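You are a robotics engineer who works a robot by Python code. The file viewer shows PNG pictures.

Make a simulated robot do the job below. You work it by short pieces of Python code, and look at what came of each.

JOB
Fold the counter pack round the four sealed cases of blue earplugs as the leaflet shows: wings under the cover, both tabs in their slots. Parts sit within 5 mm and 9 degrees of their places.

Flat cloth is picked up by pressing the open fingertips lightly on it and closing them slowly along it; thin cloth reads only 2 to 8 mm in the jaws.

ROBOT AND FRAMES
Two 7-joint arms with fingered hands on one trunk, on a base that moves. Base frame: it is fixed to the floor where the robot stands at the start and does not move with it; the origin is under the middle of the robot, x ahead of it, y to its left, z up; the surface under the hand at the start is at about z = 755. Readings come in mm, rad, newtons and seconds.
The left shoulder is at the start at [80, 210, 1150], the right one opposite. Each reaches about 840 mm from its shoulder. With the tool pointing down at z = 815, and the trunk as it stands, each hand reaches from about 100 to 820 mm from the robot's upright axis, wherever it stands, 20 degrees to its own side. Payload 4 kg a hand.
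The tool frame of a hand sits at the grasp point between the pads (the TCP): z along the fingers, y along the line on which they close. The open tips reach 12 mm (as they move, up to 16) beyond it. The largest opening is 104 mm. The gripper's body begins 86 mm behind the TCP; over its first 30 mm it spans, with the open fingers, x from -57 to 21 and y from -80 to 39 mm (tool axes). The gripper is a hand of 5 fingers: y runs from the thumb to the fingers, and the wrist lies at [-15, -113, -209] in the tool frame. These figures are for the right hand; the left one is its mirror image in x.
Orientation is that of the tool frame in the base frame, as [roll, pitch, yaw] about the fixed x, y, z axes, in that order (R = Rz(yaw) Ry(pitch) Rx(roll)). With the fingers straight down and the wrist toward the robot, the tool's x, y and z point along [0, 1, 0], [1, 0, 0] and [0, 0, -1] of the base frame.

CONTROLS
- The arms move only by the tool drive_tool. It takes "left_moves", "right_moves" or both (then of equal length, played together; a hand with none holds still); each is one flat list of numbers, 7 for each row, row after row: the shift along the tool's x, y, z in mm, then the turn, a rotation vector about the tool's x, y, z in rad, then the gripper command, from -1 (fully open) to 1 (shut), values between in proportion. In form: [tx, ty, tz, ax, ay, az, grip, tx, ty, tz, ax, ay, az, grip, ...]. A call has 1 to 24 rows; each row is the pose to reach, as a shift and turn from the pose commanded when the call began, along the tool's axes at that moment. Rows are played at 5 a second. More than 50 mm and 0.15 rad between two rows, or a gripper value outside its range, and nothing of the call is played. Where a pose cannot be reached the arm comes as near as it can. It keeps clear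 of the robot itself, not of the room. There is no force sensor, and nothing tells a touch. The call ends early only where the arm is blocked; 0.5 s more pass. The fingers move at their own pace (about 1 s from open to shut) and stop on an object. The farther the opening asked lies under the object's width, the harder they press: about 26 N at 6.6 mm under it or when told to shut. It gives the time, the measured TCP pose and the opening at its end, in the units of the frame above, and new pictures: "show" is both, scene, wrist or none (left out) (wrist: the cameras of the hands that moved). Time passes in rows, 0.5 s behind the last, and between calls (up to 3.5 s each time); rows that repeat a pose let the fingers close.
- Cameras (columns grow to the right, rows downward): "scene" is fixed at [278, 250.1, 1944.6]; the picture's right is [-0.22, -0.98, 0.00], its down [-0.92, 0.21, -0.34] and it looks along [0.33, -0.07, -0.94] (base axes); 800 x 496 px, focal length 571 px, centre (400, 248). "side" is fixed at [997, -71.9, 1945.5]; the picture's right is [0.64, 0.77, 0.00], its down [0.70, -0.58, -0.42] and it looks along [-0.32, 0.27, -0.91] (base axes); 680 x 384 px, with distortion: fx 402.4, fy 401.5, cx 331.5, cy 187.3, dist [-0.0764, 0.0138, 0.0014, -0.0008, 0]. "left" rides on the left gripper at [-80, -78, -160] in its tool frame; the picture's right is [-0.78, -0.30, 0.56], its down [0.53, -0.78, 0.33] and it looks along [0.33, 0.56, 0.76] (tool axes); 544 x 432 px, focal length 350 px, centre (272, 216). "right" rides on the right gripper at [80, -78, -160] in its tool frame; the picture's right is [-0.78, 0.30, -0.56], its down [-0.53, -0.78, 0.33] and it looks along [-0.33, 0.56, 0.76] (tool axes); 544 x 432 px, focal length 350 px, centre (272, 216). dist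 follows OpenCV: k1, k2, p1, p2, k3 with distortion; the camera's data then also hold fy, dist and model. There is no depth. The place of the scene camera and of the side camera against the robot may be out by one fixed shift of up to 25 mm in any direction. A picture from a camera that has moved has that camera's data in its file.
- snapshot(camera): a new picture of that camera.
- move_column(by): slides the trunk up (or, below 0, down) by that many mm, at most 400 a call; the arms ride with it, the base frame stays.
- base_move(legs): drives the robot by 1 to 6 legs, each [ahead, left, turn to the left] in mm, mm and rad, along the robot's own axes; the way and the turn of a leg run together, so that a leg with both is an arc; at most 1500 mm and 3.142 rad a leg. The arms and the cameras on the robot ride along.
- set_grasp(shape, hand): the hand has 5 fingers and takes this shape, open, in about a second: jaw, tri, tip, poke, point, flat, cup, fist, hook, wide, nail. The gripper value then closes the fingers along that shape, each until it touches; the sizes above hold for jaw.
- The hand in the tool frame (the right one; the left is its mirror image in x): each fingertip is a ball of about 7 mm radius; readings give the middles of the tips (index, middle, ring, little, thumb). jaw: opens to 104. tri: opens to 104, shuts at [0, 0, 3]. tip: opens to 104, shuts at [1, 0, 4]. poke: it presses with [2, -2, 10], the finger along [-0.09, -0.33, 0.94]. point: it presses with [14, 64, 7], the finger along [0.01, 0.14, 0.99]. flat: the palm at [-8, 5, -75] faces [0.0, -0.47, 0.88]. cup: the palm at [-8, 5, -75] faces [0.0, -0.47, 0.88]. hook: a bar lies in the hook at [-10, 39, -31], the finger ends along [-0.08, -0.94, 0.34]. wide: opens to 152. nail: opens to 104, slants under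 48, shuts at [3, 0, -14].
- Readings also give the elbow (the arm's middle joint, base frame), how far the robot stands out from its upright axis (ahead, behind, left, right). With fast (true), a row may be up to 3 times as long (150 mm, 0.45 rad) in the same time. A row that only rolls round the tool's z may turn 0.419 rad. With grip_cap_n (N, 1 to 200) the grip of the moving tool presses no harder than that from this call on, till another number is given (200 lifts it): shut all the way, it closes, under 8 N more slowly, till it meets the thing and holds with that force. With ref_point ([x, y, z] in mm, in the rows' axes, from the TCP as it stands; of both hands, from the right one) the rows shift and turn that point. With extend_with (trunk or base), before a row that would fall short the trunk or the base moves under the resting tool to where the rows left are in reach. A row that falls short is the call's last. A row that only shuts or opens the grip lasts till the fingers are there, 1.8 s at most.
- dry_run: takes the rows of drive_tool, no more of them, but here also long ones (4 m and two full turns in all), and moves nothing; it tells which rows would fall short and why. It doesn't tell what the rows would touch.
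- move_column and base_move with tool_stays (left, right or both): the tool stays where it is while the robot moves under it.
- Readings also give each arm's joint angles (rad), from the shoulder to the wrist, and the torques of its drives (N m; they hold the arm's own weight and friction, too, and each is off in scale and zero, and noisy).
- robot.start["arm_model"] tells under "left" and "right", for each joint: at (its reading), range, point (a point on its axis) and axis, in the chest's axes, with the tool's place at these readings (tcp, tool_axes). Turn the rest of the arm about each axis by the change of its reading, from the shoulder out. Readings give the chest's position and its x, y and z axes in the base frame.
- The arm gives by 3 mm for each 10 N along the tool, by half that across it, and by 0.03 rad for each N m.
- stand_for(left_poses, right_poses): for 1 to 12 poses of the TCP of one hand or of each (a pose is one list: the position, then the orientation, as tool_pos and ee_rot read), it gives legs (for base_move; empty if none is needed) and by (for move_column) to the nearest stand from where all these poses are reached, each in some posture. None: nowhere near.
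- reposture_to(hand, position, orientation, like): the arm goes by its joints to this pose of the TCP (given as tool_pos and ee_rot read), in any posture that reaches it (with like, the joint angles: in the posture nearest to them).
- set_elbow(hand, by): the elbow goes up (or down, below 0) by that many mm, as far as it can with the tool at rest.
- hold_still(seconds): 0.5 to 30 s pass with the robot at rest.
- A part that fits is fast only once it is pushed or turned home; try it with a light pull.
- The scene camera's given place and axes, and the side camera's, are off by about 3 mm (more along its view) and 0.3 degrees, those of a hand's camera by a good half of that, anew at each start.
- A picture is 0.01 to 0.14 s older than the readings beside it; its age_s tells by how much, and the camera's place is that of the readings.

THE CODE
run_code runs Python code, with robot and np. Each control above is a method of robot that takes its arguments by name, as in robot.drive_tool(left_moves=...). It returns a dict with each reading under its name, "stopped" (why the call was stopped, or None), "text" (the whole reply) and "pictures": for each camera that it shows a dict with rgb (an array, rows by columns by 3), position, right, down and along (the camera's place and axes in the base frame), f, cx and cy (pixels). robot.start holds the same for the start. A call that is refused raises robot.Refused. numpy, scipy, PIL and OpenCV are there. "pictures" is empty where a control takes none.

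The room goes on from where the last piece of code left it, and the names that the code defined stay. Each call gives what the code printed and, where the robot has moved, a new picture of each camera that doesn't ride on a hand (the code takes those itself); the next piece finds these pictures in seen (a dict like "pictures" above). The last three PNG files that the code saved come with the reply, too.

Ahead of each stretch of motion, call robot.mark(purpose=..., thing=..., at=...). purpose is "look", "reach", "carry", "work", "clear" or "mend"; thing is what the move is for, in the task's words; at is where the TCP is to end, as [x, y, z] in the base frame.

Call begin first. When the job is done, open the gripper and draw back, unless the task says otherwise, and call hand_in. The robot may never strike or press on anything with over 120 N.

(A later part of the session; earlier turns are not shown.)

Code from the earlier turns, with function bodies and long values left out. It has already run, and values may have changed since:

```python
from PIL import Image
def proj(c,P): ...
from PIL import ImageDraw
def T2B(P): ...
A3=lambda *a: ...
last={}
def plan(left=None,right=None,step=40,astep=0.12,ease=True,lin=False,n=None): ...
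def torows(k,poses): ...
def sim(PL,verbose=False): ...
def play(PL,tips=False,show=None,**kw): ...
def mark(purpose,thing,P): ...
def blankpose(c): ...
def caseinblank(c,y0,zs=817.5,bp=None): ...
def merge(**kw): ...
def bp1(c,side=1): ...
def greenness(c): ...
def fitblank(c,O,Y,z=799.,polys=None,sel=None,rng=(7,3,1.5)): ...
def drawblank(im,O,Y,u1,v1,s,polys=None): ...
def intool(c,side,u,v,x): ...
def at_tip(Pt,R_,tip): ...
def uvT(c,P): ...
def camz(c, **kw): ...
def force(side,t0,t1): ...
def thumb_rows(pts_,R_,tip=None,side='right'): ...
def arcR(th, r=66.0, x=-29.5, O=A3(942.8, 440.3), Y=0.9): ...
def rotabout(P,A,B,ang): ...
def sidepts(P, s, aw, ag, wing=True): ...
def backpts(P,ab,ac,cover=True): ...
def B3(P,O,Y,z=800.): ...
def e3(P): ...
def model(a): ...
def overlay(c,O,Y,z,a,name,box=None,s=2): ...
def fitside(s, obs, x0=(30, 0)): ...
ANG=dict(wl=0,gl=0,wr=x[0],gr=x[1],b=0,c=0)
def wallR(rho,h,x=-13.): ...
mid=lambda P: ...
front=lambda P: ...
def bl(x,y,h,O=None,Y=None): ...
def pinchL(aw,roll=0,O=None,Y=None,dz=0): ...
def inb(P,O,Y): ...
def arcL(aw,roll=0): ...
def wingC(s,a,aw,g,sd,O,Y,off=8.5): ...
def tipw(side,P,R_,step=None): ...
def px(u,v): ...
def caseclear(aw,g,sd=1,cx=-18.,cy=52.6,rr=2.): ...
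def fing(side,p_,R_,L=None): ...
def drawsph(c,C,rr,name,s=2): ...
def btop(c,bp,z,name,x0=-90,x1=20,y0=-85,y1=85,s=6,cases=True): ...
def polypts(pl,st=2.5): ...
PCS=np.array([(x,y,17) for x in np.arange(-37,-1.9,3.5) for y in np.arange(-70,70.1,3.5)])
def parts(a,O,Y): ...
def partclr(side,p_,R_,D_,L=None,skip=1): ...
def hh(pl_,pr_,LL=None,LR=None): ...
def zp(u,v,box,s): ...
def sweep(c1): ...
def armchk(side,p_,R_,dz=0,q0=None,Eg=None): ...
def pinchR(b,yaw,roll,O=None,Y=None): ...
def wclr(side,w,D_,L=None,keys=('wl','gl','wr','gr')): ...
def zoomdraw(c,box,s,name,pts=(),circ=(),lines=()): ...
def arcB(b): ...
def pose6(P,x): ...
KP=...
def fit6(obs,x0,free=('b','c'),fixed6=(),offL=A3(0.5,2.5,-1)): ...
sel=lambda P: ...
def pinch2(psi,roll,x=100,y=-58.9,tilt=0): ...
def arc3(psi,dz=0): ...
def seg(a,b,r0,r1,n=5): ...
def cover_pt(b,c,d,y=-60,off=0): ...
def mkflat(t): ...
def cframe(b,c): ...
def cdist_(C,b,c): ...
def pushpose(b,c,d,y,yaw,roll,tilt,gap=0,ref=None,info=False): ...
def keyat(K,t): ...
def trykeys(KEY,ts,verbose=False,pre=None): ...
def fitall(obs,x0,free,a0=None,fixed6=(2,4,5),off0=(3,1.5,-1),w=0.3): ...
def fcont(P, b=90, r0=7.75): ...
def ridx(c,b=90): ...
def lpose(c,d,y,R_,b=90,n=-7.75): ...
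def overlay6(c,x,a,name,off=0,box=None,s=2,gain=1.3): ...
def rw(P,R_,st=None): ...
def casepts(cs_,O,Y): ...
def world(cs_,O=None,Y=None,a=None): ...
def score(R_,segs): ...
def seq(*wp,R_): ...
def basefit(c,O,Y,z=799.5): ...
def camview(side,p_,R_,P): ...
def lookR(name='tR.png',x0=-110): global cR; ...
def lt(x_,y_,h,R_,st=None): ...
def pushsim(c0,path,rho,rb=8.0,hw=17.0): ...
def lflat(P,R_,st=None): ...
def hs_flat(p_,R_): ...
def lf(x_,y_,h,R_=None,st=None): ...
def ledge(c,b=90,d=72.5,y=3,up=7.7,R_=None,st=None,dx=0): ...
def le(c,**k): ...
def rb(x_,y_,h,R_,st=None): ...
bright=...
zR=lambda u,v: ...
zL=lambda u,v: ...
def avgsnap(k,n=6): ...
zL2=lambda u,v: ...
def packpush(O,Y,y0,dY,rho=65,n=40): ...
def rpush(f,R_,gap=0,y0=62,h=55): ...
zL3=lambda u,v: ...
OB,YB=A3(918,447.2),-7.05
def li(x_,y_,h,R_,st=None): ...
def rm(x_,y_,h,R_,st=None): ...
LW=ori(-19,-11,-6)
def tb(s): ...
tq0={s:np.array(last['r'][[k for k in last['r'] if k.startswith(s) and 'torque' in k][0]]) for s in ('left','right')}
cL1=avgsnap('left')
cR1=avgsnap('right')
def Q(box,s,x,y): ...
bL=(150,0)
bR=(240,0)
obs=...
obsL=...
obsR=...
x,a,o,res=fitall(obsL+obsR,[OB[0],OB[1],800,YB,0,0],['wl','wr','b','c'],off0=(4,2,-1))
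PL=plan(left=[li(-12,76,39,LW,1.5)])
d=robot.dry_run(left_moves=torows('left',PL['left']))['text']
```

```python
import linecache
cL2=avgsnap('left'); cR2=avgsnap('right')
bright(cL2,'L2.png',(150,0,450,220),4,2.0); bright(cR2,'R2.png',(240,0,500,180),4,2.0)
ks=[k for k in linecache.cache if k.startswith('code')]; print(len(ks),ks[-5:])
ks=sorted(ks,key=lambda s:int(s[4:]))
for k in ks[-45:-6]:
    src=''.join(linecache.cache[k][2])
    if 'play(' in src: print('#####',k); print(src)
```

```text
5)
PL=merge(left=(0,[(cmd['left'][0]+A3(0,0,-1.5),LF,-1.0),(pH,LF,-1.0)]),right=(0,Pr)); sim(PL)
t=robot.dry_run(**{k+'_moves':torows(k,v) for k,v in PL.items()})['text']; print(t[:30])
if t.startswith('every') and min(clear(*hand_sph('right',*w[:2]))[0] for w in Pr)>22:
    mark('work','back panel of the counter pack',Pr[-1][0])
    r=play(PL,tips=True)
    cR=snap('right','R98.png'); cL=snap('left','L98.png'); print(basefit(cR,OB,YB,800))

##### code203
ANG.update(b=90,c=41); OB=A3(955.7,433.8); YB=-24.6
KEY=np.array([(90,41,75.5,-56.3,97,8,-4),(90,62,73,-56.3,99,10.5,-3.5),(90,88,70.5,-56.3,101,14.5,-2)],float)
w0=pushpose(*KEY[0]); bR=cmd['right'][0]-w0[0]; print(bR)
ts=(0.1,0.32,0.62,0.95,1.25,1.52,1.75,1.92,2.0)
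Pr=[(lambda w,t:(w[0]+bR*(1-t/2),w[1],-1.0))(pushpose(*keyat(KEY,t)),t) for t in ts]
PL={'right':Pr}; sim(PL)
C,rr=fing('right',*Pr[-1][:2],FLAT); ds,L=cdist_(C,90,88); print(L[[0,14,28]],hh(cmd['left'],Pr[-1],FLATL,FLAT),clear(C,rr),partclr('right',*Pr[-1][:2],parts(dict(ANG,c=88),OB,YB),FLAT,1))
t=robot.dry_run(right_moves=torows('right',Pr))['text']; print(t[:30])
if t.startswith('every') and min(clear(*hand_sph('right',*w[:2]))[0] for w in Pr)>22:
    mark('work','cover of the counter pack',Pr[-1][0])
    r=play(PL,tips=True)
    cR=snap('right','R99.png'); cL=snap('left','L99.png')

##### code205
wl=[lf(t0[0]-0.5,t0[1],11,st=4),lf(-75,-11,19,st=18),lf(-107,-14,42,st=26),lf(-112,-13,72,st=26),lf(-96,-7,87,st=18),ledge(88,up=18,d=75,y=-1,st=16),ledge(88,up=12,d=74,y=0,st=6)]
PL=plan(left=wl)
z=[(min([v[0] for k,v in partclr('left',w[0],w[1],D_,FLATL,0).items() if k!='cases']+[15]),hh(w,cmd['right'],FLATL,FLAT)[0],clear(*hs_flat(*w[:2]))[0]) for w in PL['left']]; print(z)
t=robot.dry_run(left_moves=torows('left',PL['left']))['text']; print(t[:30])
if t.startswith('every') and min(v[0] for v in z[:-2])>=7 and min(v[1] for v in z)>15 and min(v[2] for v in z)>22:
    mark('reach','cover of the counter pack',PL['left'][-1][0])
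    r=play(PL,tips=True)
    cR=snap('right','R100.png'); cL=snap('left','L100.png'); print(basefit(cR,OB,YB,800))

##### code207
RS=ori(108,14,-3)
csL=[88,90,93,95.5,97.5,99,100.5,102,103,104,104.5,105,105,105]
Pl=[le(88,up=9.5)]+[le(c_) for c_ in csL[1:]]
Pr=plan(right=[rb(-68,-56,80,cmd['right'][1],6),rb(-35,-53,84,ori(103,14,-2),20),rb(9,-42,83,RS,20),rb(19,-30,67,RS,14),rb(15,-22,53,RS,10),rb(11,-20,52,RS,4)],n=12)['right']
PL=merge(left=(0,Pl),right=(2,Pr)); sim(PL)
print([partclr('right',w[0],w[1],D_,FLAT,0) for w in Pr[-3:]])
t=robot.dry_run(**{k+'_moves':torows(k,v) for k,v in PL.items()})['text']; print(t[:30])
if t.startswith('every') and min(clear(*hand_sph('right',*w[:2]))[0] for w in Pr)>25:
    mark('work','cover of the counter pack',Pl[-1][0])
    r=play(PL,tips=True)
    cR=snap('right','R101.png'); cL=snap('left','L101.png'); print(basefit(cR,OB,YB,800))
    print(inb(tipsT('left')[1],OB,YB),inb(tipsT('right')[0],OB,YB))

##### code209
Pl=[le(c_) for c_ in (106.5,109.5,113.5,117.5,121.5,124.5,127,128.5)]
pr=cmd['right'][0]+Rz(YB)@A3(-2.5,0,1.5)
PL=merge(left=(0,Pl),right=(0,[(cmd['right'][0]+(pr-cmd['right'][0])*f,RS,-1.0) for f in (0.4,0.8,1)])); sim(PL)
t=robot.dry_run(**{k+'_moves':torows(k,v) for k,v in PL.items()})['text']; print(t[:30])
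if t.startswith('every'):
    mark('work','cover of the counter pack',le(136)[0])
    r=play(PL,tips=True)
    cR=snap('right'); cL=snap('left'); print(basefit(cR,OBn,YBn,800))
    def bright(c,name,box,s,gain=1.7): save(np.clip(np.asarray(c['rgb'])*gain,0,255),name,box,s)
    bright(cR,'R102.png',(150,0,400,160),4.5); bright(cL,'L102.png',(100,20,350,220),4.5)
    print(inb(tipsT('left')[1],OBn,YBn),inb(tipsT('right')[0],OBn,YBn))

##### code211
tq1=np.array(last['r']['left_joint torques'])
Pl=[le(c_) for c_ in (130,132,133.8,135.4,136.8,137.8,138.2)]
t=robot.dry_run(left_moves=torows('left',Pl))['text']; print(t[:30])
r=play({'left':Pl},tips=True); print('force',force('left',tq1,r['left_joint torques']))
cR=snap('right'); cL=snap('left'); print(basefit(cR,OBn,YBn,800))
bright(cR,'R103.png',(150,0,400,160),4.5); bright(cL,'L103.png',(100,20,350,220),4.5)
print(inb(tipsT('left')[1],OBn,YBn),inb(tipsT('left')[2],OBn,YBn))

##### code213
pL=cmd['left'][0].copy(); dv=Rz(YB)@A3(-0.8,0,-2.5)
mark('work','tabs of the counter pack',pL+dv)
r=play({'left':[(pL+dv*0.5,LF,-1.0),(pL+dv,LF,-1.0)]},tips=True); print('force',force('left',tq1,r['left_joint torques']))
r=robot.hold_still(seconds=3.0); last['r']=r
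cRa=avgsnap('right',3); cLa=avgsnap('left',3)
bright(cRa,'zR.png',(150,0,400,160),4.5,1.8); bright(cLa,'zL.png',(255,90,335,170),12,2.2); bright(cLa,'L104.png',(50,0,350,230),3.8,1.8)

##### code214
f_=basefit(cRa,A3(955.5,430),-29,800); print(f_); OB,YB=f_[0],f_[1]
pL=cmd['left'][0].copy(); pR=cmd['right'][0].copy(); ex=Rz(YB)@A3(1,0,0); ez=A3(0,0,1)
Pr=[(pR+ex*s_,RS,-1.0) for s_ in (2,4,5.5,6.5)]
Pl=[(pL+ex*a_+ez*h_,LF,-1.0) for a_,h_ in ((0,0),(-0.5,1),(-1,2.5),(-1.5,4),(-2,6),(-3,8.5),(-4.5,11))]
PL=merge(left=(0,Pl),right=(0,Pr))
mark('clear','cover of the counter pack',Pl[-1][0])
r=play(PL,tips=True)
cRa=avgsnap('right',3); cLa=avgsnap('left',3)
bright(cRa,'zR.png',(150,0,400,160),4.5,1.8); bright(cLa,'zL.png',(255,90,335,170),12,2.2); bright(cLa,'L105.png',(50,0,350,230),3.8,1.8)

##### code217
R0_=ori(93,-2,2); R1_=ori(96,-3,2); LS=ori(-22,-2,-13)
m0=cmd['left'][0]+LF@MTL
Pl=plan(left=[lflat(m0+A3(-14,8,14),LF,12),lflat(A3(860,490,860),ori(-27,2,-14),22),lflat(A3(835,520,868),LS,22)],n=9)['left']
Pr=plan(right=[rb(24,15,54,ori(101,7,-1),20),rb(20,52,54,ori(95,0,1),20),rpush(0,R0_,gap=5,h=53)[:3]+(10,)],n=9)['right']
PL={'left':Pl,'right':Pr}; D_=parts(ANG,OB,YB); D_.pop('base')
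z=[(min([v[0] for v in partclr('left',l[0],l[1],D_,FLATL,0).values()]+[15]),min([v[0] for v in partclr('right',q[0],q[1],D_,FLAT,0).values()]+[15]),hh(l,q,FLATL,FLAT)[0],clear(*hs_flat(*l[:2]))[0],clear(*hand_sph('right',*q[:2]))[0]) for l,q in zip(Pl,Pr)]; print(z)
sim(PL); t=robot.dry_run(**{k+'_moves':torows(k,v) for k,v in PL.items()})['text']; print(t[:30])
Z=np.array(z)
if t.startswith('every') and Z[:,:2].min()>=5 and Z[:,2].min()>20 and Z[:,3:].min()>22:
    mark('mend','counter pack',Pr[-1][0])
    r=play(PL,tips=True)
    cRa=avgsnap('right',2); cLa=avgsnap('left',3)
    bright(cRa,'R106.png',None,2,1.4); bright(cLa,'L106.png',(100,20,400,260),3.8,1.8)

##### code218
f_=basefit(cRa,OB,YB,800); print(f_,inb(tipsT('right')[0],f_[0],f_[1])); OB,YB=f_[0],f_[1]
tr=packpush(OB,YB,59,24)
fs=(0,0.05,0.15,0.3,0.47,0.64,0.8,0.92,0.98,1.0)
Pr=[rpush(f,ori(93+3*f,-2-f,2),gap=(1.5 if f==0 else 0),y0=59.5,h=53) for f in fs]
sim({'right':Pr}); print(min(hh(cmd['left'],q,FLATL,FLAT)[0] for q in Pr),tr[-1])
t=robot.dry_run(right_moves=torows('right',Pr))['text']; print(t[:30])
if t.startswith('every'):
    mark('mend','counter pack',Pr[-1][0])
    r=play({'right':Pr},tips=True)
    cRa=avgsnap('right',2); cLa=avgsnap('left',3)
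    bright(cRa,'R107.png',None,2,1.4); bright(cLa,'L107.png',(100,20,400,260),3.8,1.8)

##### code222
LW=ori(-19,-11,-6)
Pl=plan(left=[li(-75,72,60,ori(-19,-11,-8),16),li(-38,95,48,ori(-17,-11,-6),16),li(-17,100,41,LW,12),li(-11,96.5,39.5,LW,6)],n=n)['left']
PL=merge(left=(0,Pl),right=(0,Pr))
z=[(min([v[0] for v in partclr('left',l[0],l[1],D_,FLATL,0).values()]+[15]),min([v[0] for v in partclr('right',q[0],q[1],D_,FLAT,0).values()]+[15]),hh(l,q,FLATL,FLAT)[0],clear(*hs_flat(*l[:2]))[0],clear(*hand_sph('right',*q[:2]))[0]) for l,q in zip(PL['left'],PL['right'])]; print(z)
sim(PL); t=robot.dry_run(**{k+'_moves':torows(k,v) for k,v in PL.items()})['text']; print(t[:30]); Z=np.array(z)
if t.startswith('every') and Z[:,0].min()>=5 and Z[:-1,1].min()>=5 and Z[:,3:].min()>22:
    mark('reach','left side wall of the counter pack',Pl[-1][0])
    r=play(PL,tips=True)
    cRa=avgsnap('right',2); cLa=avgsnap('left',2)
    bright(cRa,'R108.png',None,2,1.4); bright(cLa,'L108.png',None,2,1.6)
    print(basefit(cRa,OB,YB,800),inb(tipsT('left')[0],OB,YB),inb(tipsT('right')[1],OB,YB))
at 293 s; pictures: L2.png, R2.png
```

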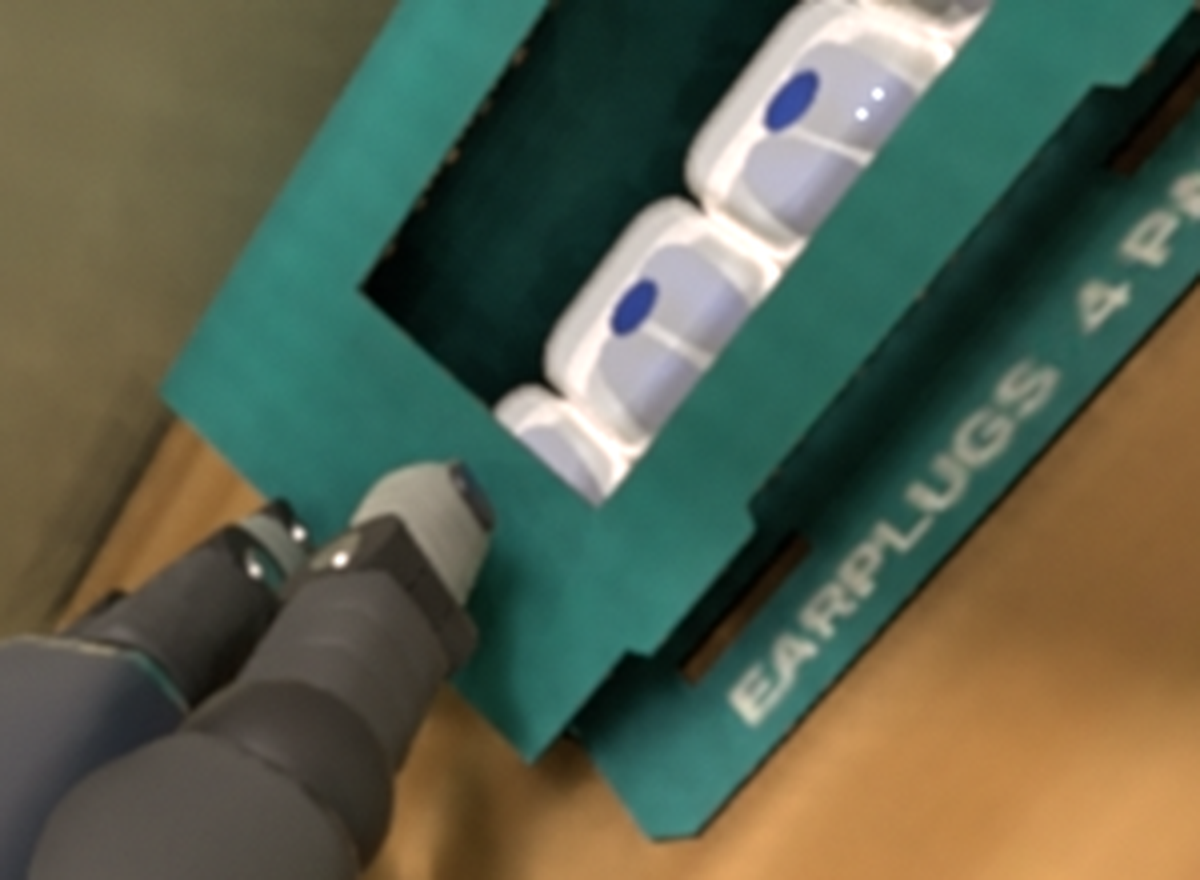

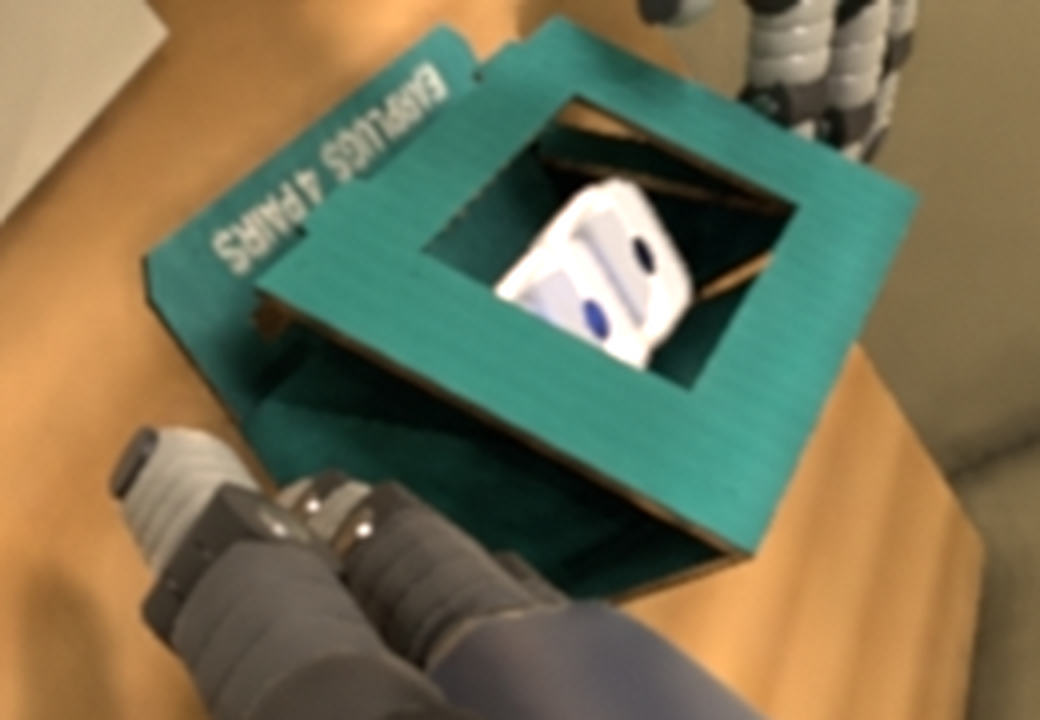

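```python
obsL=[('L',cL2,k,Q(bL,4,*v)) for k,v in dict(tL=(160,393),cL=(530,765),wnL=(359,288),wfL=(597,507),bFL1=(698,836),bFL2=(652,840)).items()]
obsR=[('R',cR2,k,Q(bR,4,*v)) for k,v in dict(tR=(753,553),tL=(918,195),cR=(255,285),cL=(557,15),wnR=(692,390),wnL=(800,206),wfL=(575,94),wfR=(420,250),bFR1=(142,257),bFR2=(146,298)).items()]
x2,a2,o2,res=fitall(obsL+obsR,[OB[0],OB[1],800,YB,0,0],['b','c'],off0=(2.6,0.6,-0.2)); print(x2,a2,o2,res)
overlay6(cL2,x2,a2,'L2o.png',o2,(150,0,450,220),4,1.6); overlay6(cR2,x2,a2,'R2o.png',0,(240,0,500,180),4,2.0)
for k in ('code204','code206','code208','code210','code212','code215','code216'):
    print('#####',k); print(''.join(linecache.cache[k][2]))
```

```text
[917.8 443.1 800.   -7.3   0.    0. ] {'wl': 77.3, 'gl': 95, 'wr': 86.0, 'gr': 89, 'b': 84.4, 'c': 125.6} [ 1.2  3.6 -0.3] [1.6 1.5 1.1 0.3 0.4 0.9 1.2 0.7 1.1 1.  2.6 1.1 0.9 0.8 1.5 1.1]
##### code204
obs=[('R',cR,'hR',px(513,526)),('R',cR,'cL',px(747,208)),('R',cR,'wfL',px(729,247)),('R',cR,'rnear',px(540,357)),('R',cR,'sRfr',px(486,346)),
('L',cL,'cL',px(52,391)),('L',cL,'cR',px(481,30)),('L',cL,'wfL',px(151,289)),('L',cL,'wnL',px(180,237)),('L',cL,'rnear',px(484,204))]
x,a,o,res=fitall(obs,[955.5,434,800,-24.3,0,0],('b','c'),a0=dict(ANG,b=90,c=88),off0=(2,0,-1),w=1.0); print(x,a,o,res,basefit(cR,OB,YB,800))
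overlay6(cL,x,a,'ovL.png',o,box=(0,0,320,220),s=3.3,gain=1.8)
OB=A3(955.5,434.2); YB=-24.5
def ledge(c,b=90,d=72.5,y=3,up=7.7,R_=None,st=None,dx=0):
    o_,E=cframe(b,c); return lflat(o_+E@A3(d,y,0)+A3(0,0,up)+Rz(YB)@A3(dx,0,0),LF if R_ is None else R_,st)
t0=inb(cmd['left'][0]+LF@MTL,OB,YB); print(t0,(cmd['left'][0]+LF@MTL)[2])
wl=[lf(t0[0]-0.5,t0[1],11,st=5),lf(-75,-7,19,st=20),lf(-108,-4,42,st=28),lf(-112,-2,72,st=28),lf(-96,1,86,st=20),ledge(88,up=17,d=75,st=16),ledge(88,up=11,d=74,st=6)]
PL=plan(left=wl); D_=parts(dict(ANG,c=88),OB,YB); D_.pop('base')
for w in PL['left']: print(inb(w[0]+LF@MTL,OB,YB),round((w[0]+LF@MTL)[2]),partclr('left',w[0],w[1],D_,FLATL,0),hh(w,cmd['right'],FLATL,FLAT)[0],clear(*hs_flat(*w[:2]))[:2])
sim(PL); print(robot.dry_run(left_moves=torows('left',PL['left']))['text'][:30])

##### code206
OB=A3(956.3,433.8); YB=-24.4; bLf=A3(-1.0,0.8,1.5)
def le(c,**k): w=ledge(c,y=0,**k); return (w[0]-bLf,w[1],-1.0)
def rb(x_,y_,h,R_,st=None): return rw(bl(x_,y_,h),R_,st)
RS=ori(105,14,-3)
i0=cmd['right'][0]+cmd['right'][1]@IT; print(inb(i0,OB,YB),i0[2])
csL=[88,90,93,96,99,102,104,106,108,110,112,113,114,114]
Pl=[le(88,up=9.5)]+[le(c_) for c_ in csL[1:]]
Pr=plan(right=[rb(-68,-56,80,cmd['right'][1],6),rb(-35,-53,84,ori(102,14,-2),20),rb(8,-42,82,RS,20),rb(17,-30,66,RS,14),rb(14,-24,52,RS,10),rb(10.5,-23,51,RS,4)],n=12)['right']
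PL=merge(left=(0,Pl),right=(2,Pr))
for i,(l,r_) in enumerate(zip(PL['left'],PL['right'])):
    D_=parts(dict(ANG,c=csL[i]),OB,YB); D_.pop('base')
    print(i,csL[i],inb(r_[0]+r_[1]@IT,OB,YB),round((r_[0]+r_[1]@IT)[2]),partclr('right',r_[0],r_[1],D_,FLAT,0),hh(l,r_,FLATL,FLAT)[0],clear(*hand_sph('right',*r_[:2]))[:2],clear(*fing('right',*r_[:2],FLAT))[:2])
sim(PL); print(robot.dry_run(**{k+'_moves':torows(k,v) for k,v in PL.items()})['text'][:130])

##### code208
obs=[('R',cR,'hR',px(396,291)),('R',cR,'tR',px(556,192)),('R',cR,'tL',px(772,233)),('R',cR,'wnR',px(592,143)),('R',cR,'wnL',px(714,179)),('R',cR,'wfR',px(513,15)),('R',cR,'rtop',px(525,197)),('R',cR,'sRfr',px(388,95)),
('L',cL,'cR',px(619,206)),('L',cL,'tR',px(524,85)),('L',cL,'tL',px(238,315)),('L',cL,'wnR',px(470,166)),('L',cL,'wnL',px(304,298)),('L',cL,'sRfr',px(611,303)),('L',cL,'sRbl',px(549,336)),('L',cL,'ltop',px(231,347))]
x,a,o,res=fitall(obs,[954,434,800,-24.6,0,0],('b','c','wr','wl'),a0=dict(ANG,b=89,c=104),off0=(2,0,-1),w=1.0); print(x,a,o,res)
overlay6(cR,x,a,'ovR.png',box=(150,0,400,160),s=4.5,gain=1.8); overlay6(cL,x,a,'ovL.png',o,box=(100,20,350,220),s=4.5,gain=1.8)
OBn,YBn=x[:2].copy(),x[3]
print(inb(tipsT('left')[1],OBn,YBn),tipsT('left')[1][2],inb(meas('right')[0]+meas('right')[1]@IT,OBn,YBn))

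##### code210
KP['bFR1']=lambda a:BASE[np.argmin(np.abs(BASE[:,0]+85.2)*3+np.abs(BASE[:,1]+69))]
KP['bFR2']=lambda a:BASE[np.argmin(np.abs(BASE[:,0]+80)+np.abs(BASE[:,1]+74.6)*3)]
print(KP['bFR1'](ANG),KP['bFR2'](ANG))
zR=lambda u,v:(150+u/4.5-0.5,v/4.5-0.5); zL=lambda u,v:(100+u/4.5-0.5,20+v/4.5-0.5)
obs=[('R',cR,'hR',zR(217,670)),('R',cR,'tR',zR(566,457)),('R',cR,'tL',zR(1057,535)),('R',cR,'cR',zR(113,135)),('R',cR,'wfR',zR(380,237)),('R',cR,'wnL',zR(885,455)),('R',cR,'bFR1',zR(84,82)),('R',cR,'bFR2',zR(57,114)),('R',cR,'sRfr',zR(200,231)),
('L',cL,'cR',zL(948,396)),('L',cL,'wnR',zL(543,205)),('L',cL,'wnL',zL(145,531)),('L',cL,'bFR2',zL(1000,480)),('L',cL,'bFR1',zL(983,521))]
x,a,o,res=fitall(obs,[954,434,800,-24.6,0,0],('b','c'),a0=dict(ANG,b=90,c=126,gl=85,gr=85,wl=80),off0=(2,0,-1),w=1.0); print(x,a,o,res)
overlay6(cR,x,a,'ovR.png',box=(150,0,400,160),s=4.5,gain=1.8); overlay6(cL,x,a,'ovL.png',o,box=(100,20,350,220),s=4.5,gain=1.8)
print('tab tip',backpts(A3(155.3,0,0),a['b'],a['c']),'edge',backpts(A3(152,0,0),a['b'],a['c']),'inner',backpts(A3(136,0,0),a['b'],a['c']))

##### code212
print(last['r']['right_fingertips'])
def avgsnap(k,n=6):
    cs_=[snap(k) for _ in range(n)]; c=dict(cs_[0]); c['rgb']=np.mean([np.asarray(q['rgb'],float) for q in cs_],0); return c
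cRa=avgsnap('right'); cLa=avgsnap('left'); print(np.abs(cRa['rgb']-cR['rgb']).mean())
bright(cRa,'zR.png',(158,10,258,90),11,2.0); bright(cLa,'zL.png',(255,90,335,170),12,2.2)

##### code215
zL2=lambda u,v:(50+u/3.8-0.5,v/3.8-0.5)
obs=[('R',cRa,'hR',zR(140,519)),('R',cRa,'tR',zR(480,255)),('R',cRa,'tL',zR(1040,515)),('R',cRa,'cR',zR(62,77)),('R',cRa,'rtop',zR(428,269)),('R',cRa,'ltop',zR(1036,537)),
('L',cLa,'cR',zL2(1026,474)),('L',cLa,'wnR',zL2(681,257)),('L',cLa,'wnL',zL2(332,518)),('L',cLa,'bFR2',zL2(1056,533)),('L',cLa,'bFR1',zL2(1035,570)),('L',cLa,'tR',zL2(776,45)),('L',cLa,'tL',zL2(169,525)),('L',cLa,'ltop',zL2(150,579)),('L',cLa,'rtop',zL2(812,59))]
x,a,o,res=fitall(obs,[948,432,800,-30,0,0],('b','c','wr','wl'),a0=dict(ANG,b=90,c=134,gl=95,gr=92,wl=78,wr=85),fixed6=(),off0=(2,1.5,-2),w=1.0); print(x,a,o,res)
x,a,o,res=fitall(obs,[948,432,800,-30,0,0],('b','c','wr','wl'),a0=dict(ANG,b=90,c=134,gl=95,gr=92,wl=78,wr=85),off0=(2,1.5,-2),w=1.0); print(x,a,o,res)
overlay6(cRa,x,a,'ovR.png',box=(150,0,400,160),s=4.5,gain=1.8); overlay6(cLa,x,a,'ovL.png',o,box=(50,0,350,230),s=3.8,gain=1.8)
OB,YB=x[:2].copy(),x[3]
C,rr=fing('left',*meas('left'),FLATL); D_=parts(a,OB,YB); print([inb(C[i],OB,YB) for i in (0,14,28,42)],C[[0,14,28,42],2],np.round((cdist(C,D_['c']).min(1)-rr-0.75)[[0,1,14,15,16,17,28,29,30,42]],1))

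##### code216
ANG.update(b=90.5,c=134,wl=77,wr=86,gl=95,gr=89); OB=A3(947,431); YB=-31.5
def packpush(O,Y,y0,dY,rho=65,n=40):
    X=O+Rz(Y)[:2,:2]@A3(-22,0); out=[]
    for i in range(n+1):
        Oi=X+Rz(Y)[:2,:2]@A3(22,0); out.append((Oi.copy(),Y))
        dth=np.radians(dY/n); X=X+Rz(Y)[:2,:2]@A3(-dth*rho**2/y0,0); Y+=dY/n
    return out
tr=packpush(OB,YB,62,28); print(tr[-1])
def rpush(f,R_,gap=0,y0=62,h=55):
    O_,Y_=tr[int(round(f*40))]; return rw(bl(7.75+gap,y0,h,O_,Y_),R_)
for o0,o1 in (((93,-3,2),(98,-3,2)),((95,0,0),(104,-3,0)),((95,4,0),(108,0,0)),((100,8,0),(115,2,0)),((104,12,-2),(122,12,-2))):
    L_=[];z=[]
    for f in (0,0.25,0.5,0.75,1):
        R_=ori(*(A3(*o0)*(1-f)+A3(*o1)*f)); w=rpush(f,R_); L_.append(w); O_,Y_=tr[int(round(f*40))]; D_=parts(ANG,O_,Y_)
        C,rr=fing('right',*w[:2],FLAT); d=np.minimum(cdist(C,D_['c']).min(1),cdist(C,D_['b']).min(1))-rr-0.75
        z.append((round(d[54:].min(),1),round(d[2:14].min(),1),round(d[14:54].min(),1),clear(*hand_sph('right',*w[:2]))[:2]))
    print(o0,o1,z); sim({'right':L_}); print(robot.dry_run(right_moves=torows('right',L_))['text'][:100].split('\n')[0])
at 293 s; pictures: L2o.png, R2o.png
```

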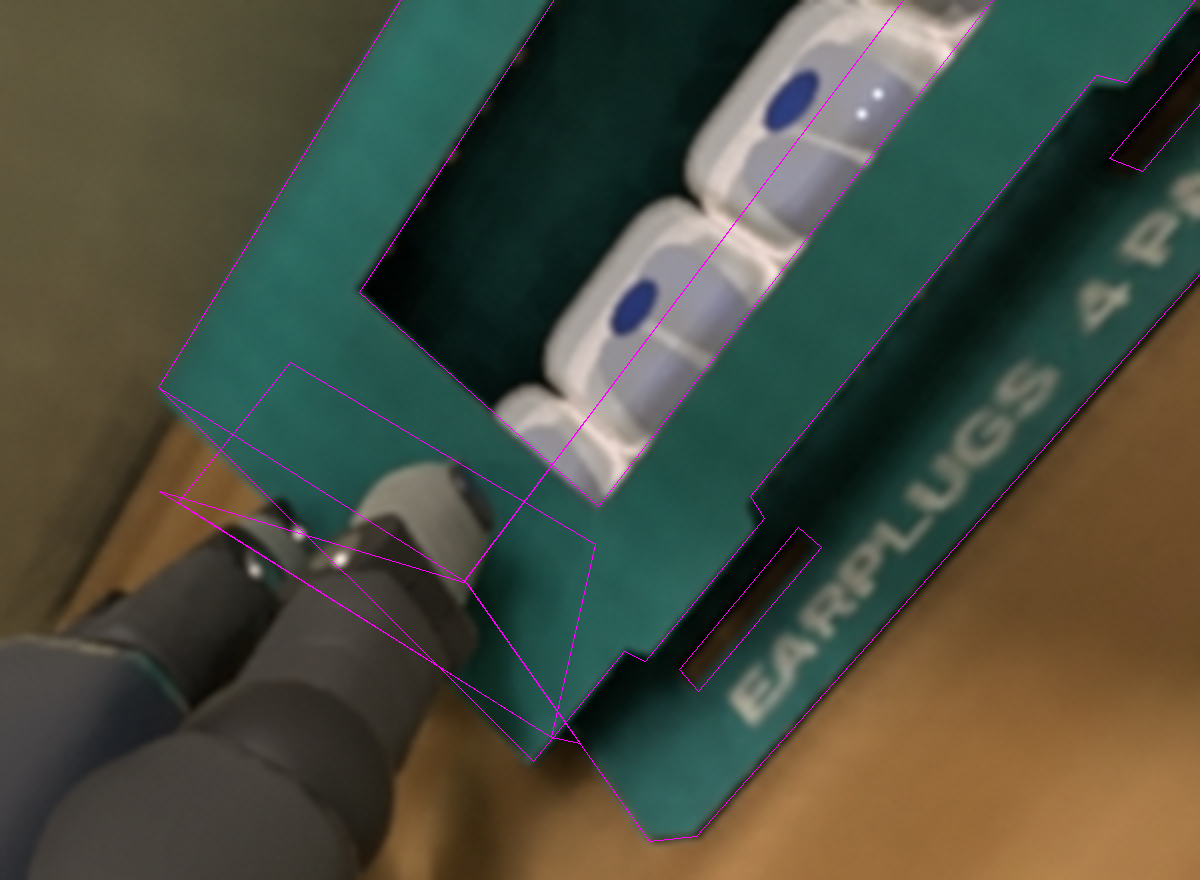

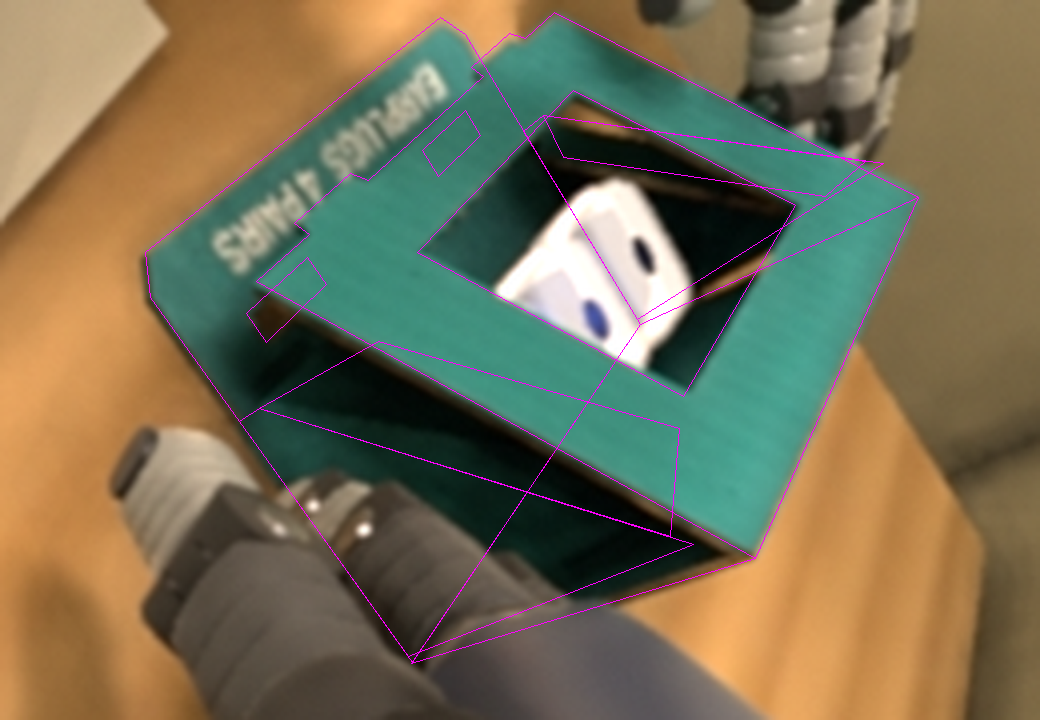

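```python
import re
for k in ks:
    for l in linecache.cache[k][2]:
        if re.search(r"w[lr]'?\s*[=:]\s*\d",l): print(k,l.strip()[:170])
print({k:np.round(KP[k](ANG),1).tolist() for k in ('sRfr','sRbr','sRbl','sRfl','rtip','ltip','rnear','lnear')})
print(PCS.min(0),PCS.max(0))
bright(cR2,'zR.png',(290,15,450,165),7,3.0); bright(cL2,'zL.png',(170,60,330,200),7,2.5)
```

```text
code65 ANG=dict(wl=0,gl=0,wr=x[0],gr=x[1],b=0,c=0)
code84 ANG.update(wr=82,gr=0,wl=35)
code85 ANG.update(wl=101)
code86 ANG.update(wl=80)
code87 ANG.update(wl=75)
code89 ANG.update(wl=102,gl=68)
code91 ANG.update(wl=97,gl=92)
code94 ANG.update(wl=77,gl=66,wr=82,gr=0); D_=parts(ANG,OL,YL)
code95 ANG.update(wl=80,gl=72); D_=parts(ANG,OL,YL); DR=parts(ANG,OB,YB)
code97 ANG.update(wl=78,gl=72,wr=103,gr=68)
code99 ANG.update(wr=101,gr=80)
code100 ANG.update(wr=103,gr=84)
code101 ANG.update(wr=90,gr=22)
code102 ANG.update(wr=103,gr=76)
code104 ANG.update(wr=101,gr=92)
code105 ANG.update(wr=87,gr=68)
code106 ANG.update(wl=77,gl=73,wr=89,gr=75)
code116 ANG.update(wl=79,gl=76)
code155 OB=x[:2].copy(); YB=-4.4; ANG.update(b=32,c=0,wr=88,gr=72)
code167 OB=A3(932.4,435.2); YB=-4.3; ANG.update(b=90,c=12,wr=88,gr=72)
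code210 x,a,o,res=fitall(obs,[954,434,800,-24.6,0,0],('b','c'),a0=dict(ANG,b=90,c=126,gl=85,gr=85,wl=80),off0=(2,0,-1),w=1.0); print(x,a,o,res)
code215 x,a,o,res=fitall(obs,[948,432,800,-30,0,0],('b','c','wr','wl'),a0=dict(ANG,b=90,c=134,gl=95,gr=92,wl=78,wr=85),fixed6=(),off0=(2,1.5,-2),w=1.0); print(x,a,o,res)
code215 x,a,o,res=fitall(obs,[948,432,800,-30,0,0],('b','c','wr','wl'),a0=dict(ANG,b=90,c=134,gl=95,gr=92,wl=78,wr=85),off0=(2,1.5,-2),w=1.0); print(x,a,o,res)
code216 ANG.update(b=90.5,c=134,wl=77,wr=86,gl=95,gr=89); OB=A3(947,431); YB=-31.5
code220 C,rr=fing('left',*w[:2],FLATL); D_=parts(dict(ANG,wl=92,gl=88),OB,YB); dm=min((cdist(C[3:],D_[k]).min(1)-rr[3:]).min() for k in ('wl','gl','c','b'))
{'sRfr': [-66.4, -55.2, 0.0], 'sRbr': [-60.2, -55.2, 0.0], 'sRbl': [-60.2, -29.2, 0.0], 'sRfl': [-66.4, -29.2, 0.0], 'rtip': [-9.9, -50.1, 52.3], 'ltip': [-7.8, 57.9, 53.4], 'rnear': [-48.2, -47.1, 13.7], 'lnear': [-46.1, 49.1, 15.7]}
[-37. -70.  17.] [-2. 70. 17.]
at 293 s; pictures: zR.png, zL.png
```

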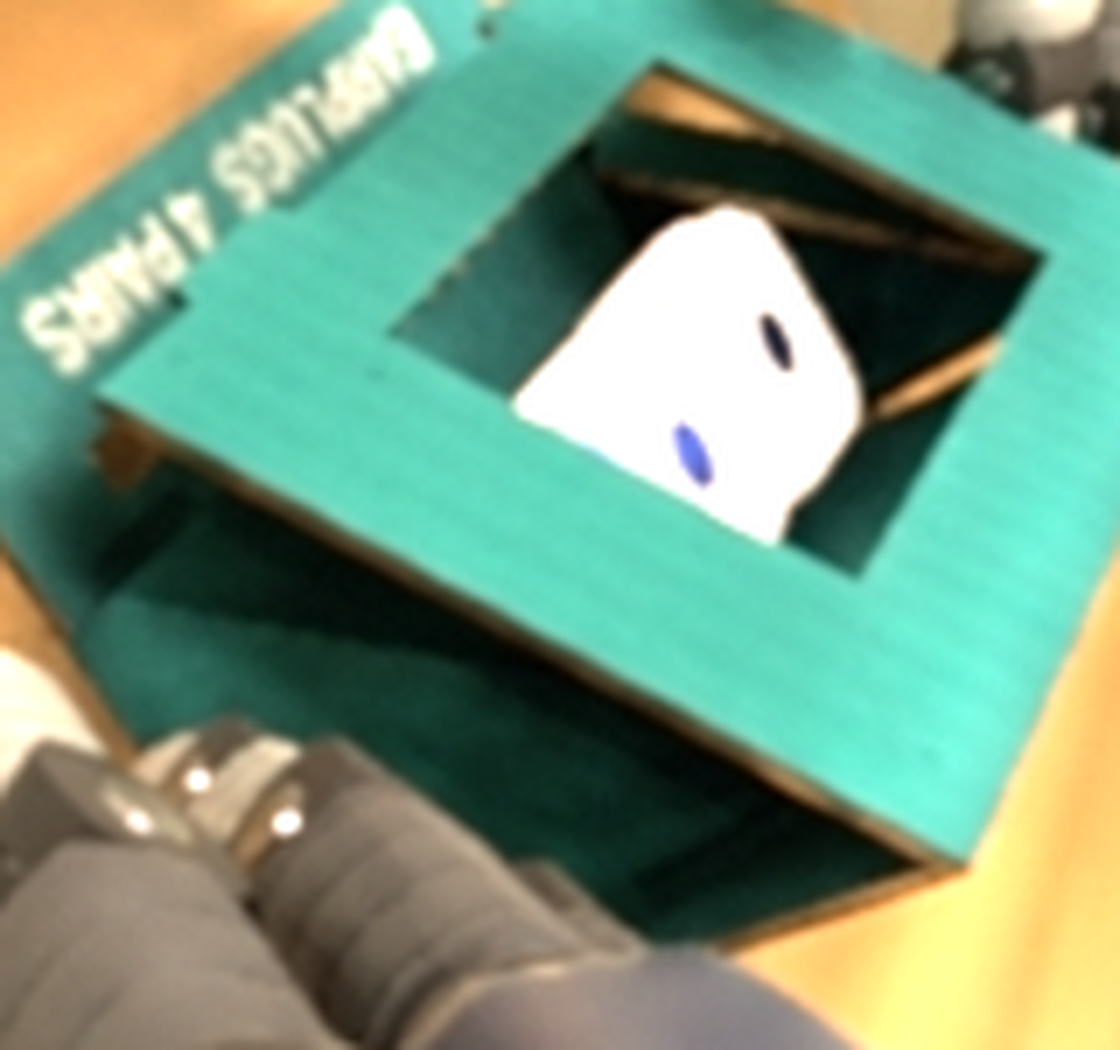

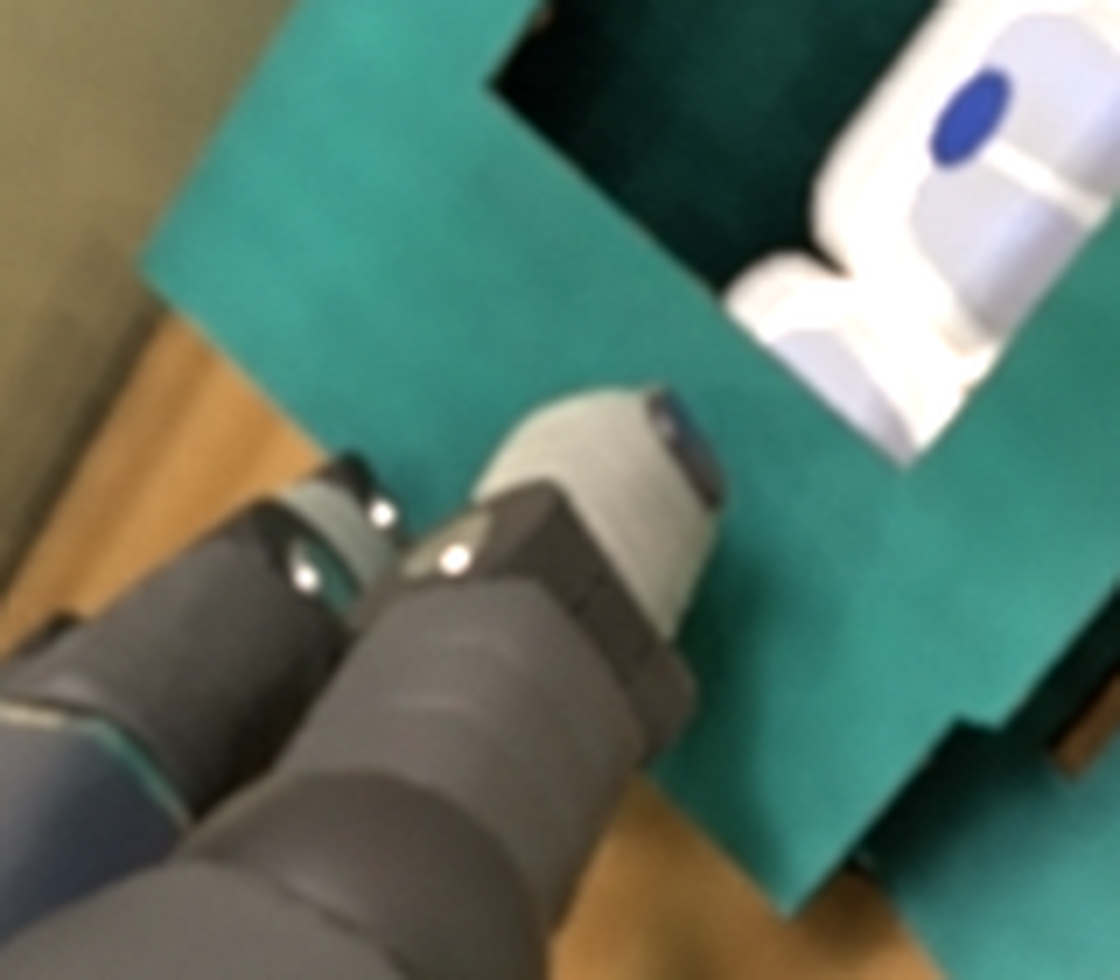

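```python
def ovl(c,x,segs,name,box,s,gain,off=0):
    im=Image.fromarray(np.clip(np.asarray(c['rgb'])*gain,0,255).astype(np.uint8)).crop(box).resize((int((box[2]-box[0])*s),int((box[3]-box[1])*s)),Image.LANCZOS); d=ImageDraw.Draw(im)
    for pl,col,lab in segs:
        uv=(proj(c,T2B(pose6(pl,x)+off))-A3(*box[:2])+0.5)*s; d.line([tuple(v) for v in uv],fill=col); d.text(tuple(uv[-1]),lab,fill=col)
    im.save(name)
segs=[]
for w,col in ((85,(255,0,0)),(92,(255,255,0)),(99,(255,0,255)),(106,(80,160,255))):
    for s_ in (1,-1):
        segs.append((sidepts(A3(-1.3,75,0)[None].repeat(2,0)+np.array([[0,0,0],[0,58,0]]),s_,w,0,False),col,str(w)))
        segs.append((sidepts(np.array([[-53.8,80,0],[-1.3,133,0]]),s_,w,0,False),col,''))
ovl(cR2,x2,segs,'zR.png',(290,15,450,165),7,4.0)
print(model(dict(ANG,wl=0,gl=0))[1:3])
```

```text
[array([[-66.4,  29.2,   0. ],
       [-66.4,  55.2,   0. ],
       [-60.2,  55.2,   0. ],
       [-60.2,  29.2,   0. ],
       [-66.4,  29.2,   0. ]]), array([[-66.4, -29.2,   0. ],
       [-66.4, -55.2,   0. ],
       [-60.2, -55.2,   0. ],
       [-60.2, -29.2,   0. ],
       [-66.4, -29.2,   0. ]])]
at 293 s; pictures: zR.png
```

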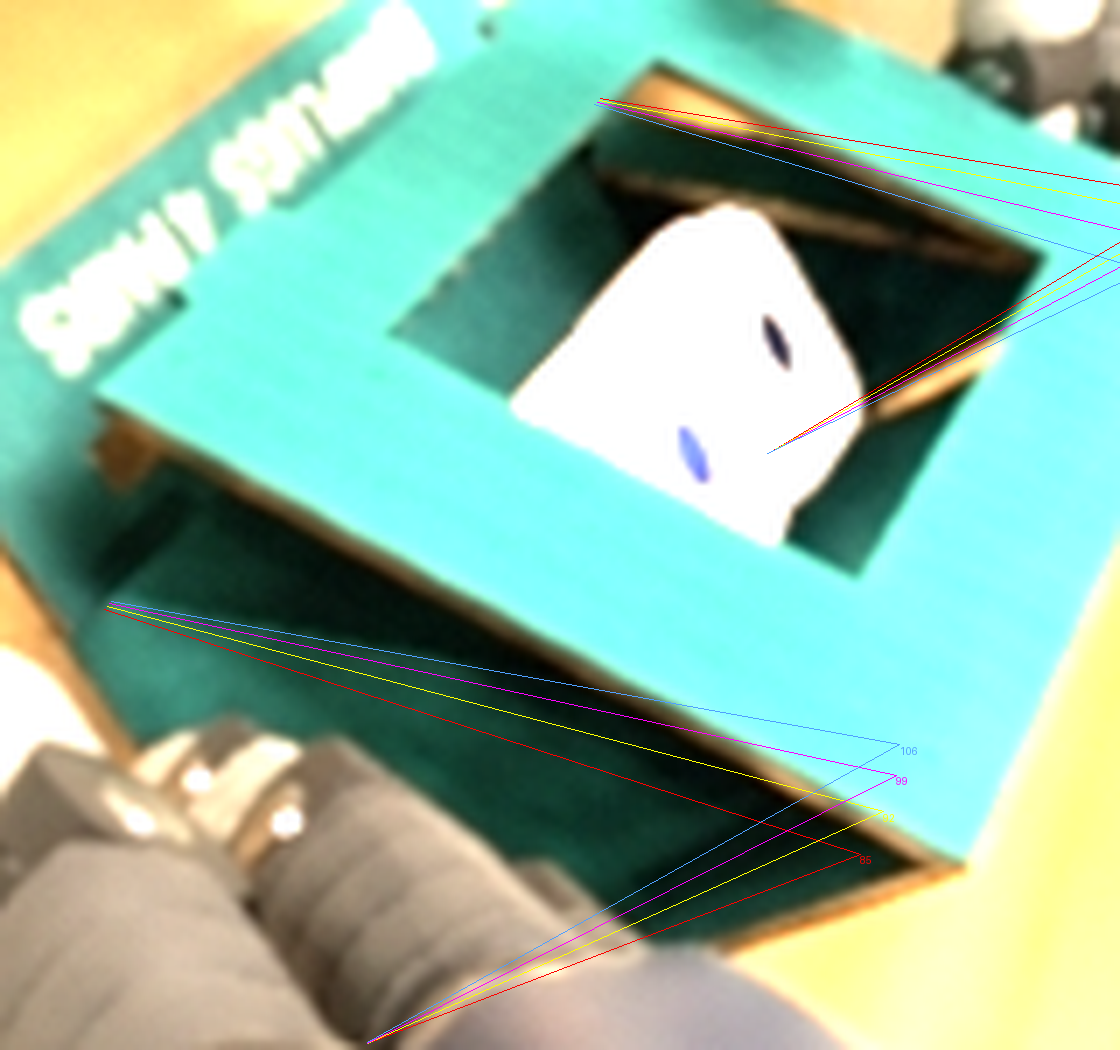

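```python
def gam(c,g=0.45):
    d=dict(c); d['rgb']=255*(np.clip(np.asarray(c['rgb'],float),0,255)/255)**g; return d
cR2=avgsnap('right',12); cL2=avgsnap('left',8)
obsL=[(s_,cL2,k,uv) for s_,c_,k,uv in obsL]; obsR=[(s_,cR2,k,uv) for s_,c_,k,uv in obsR]
x2,a2,o2,res=fitall(obsL+obsR,[OB[0],OB[1],800,YB,0,0],['b','c'],off0=(2.6,0.6,-0.2),w=2.0); print(x2,a2,o2,res)
x3,a3,o3,res=fitall(obsL+obsR,[OB[0],OB[1],800,YB,0,0],['b','c'],fixed6=(),off0=(2.6,0.6,-0.2),w=2.0); print(x3,a3,o3,res)
bright(gam(cR2),'zR.png',(290,15,450,165),7,1.3)
overlay6(gam(cR2),x3,dict(a3,wl=99,gl=74,wr=92,gr=72),'zRo.png',0,(290,15,450,165),7,1.3)
print(np.array(last['r']['right_fingertips']),np.array(last['r']['left_fingertips']))
```

```text
[917.3 444.4 800.   -7.1   0.    0. ] {'wl': 77.3, 'gl': 95, 'wr': 86.0, 'gr': 89, 'b': 83.9, 'c': 126.4} [ 2.2  2.5 -0.5] [1.7 2.2 1.  0.5 0.4 0.7 1.2 0.1 1.2 1.  2.1 1.2 0.9 0.7 2.5 1.8]
[918.4 446.2 799.3  -7.5   0.3  -1.5] {'wl': 77.3, 'gl': 95, 'wr': 86.0, 'gr': 89, 'b': 82.9, 'c': 126.2} [ 2.6  0.8 -0.3] [2.3 2.1 1.  0.4 0.5 0.5 0.6 0.4 1.4 0.3 2.5 1.1 0.4 0.7 0.5 0.8]
[[ 12.   95.8 -24.9]
 [-10.6 106.9 -20.8]
 [-33.1  97.9 -23.6]
 [-54.7  76.1 -35.8]
 [ 40.7  57.3 -46.5]] [[-11.4  97.7 -26.7]
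 [ 11.  105.6 -19.5]
 [ 32.1  98.2 -23.9]
 [ 55.2  76.6 -36.1]
 [-40.7  55.7 -47.7]]
at 293 s; pictures: zR.png, zRo.png
```

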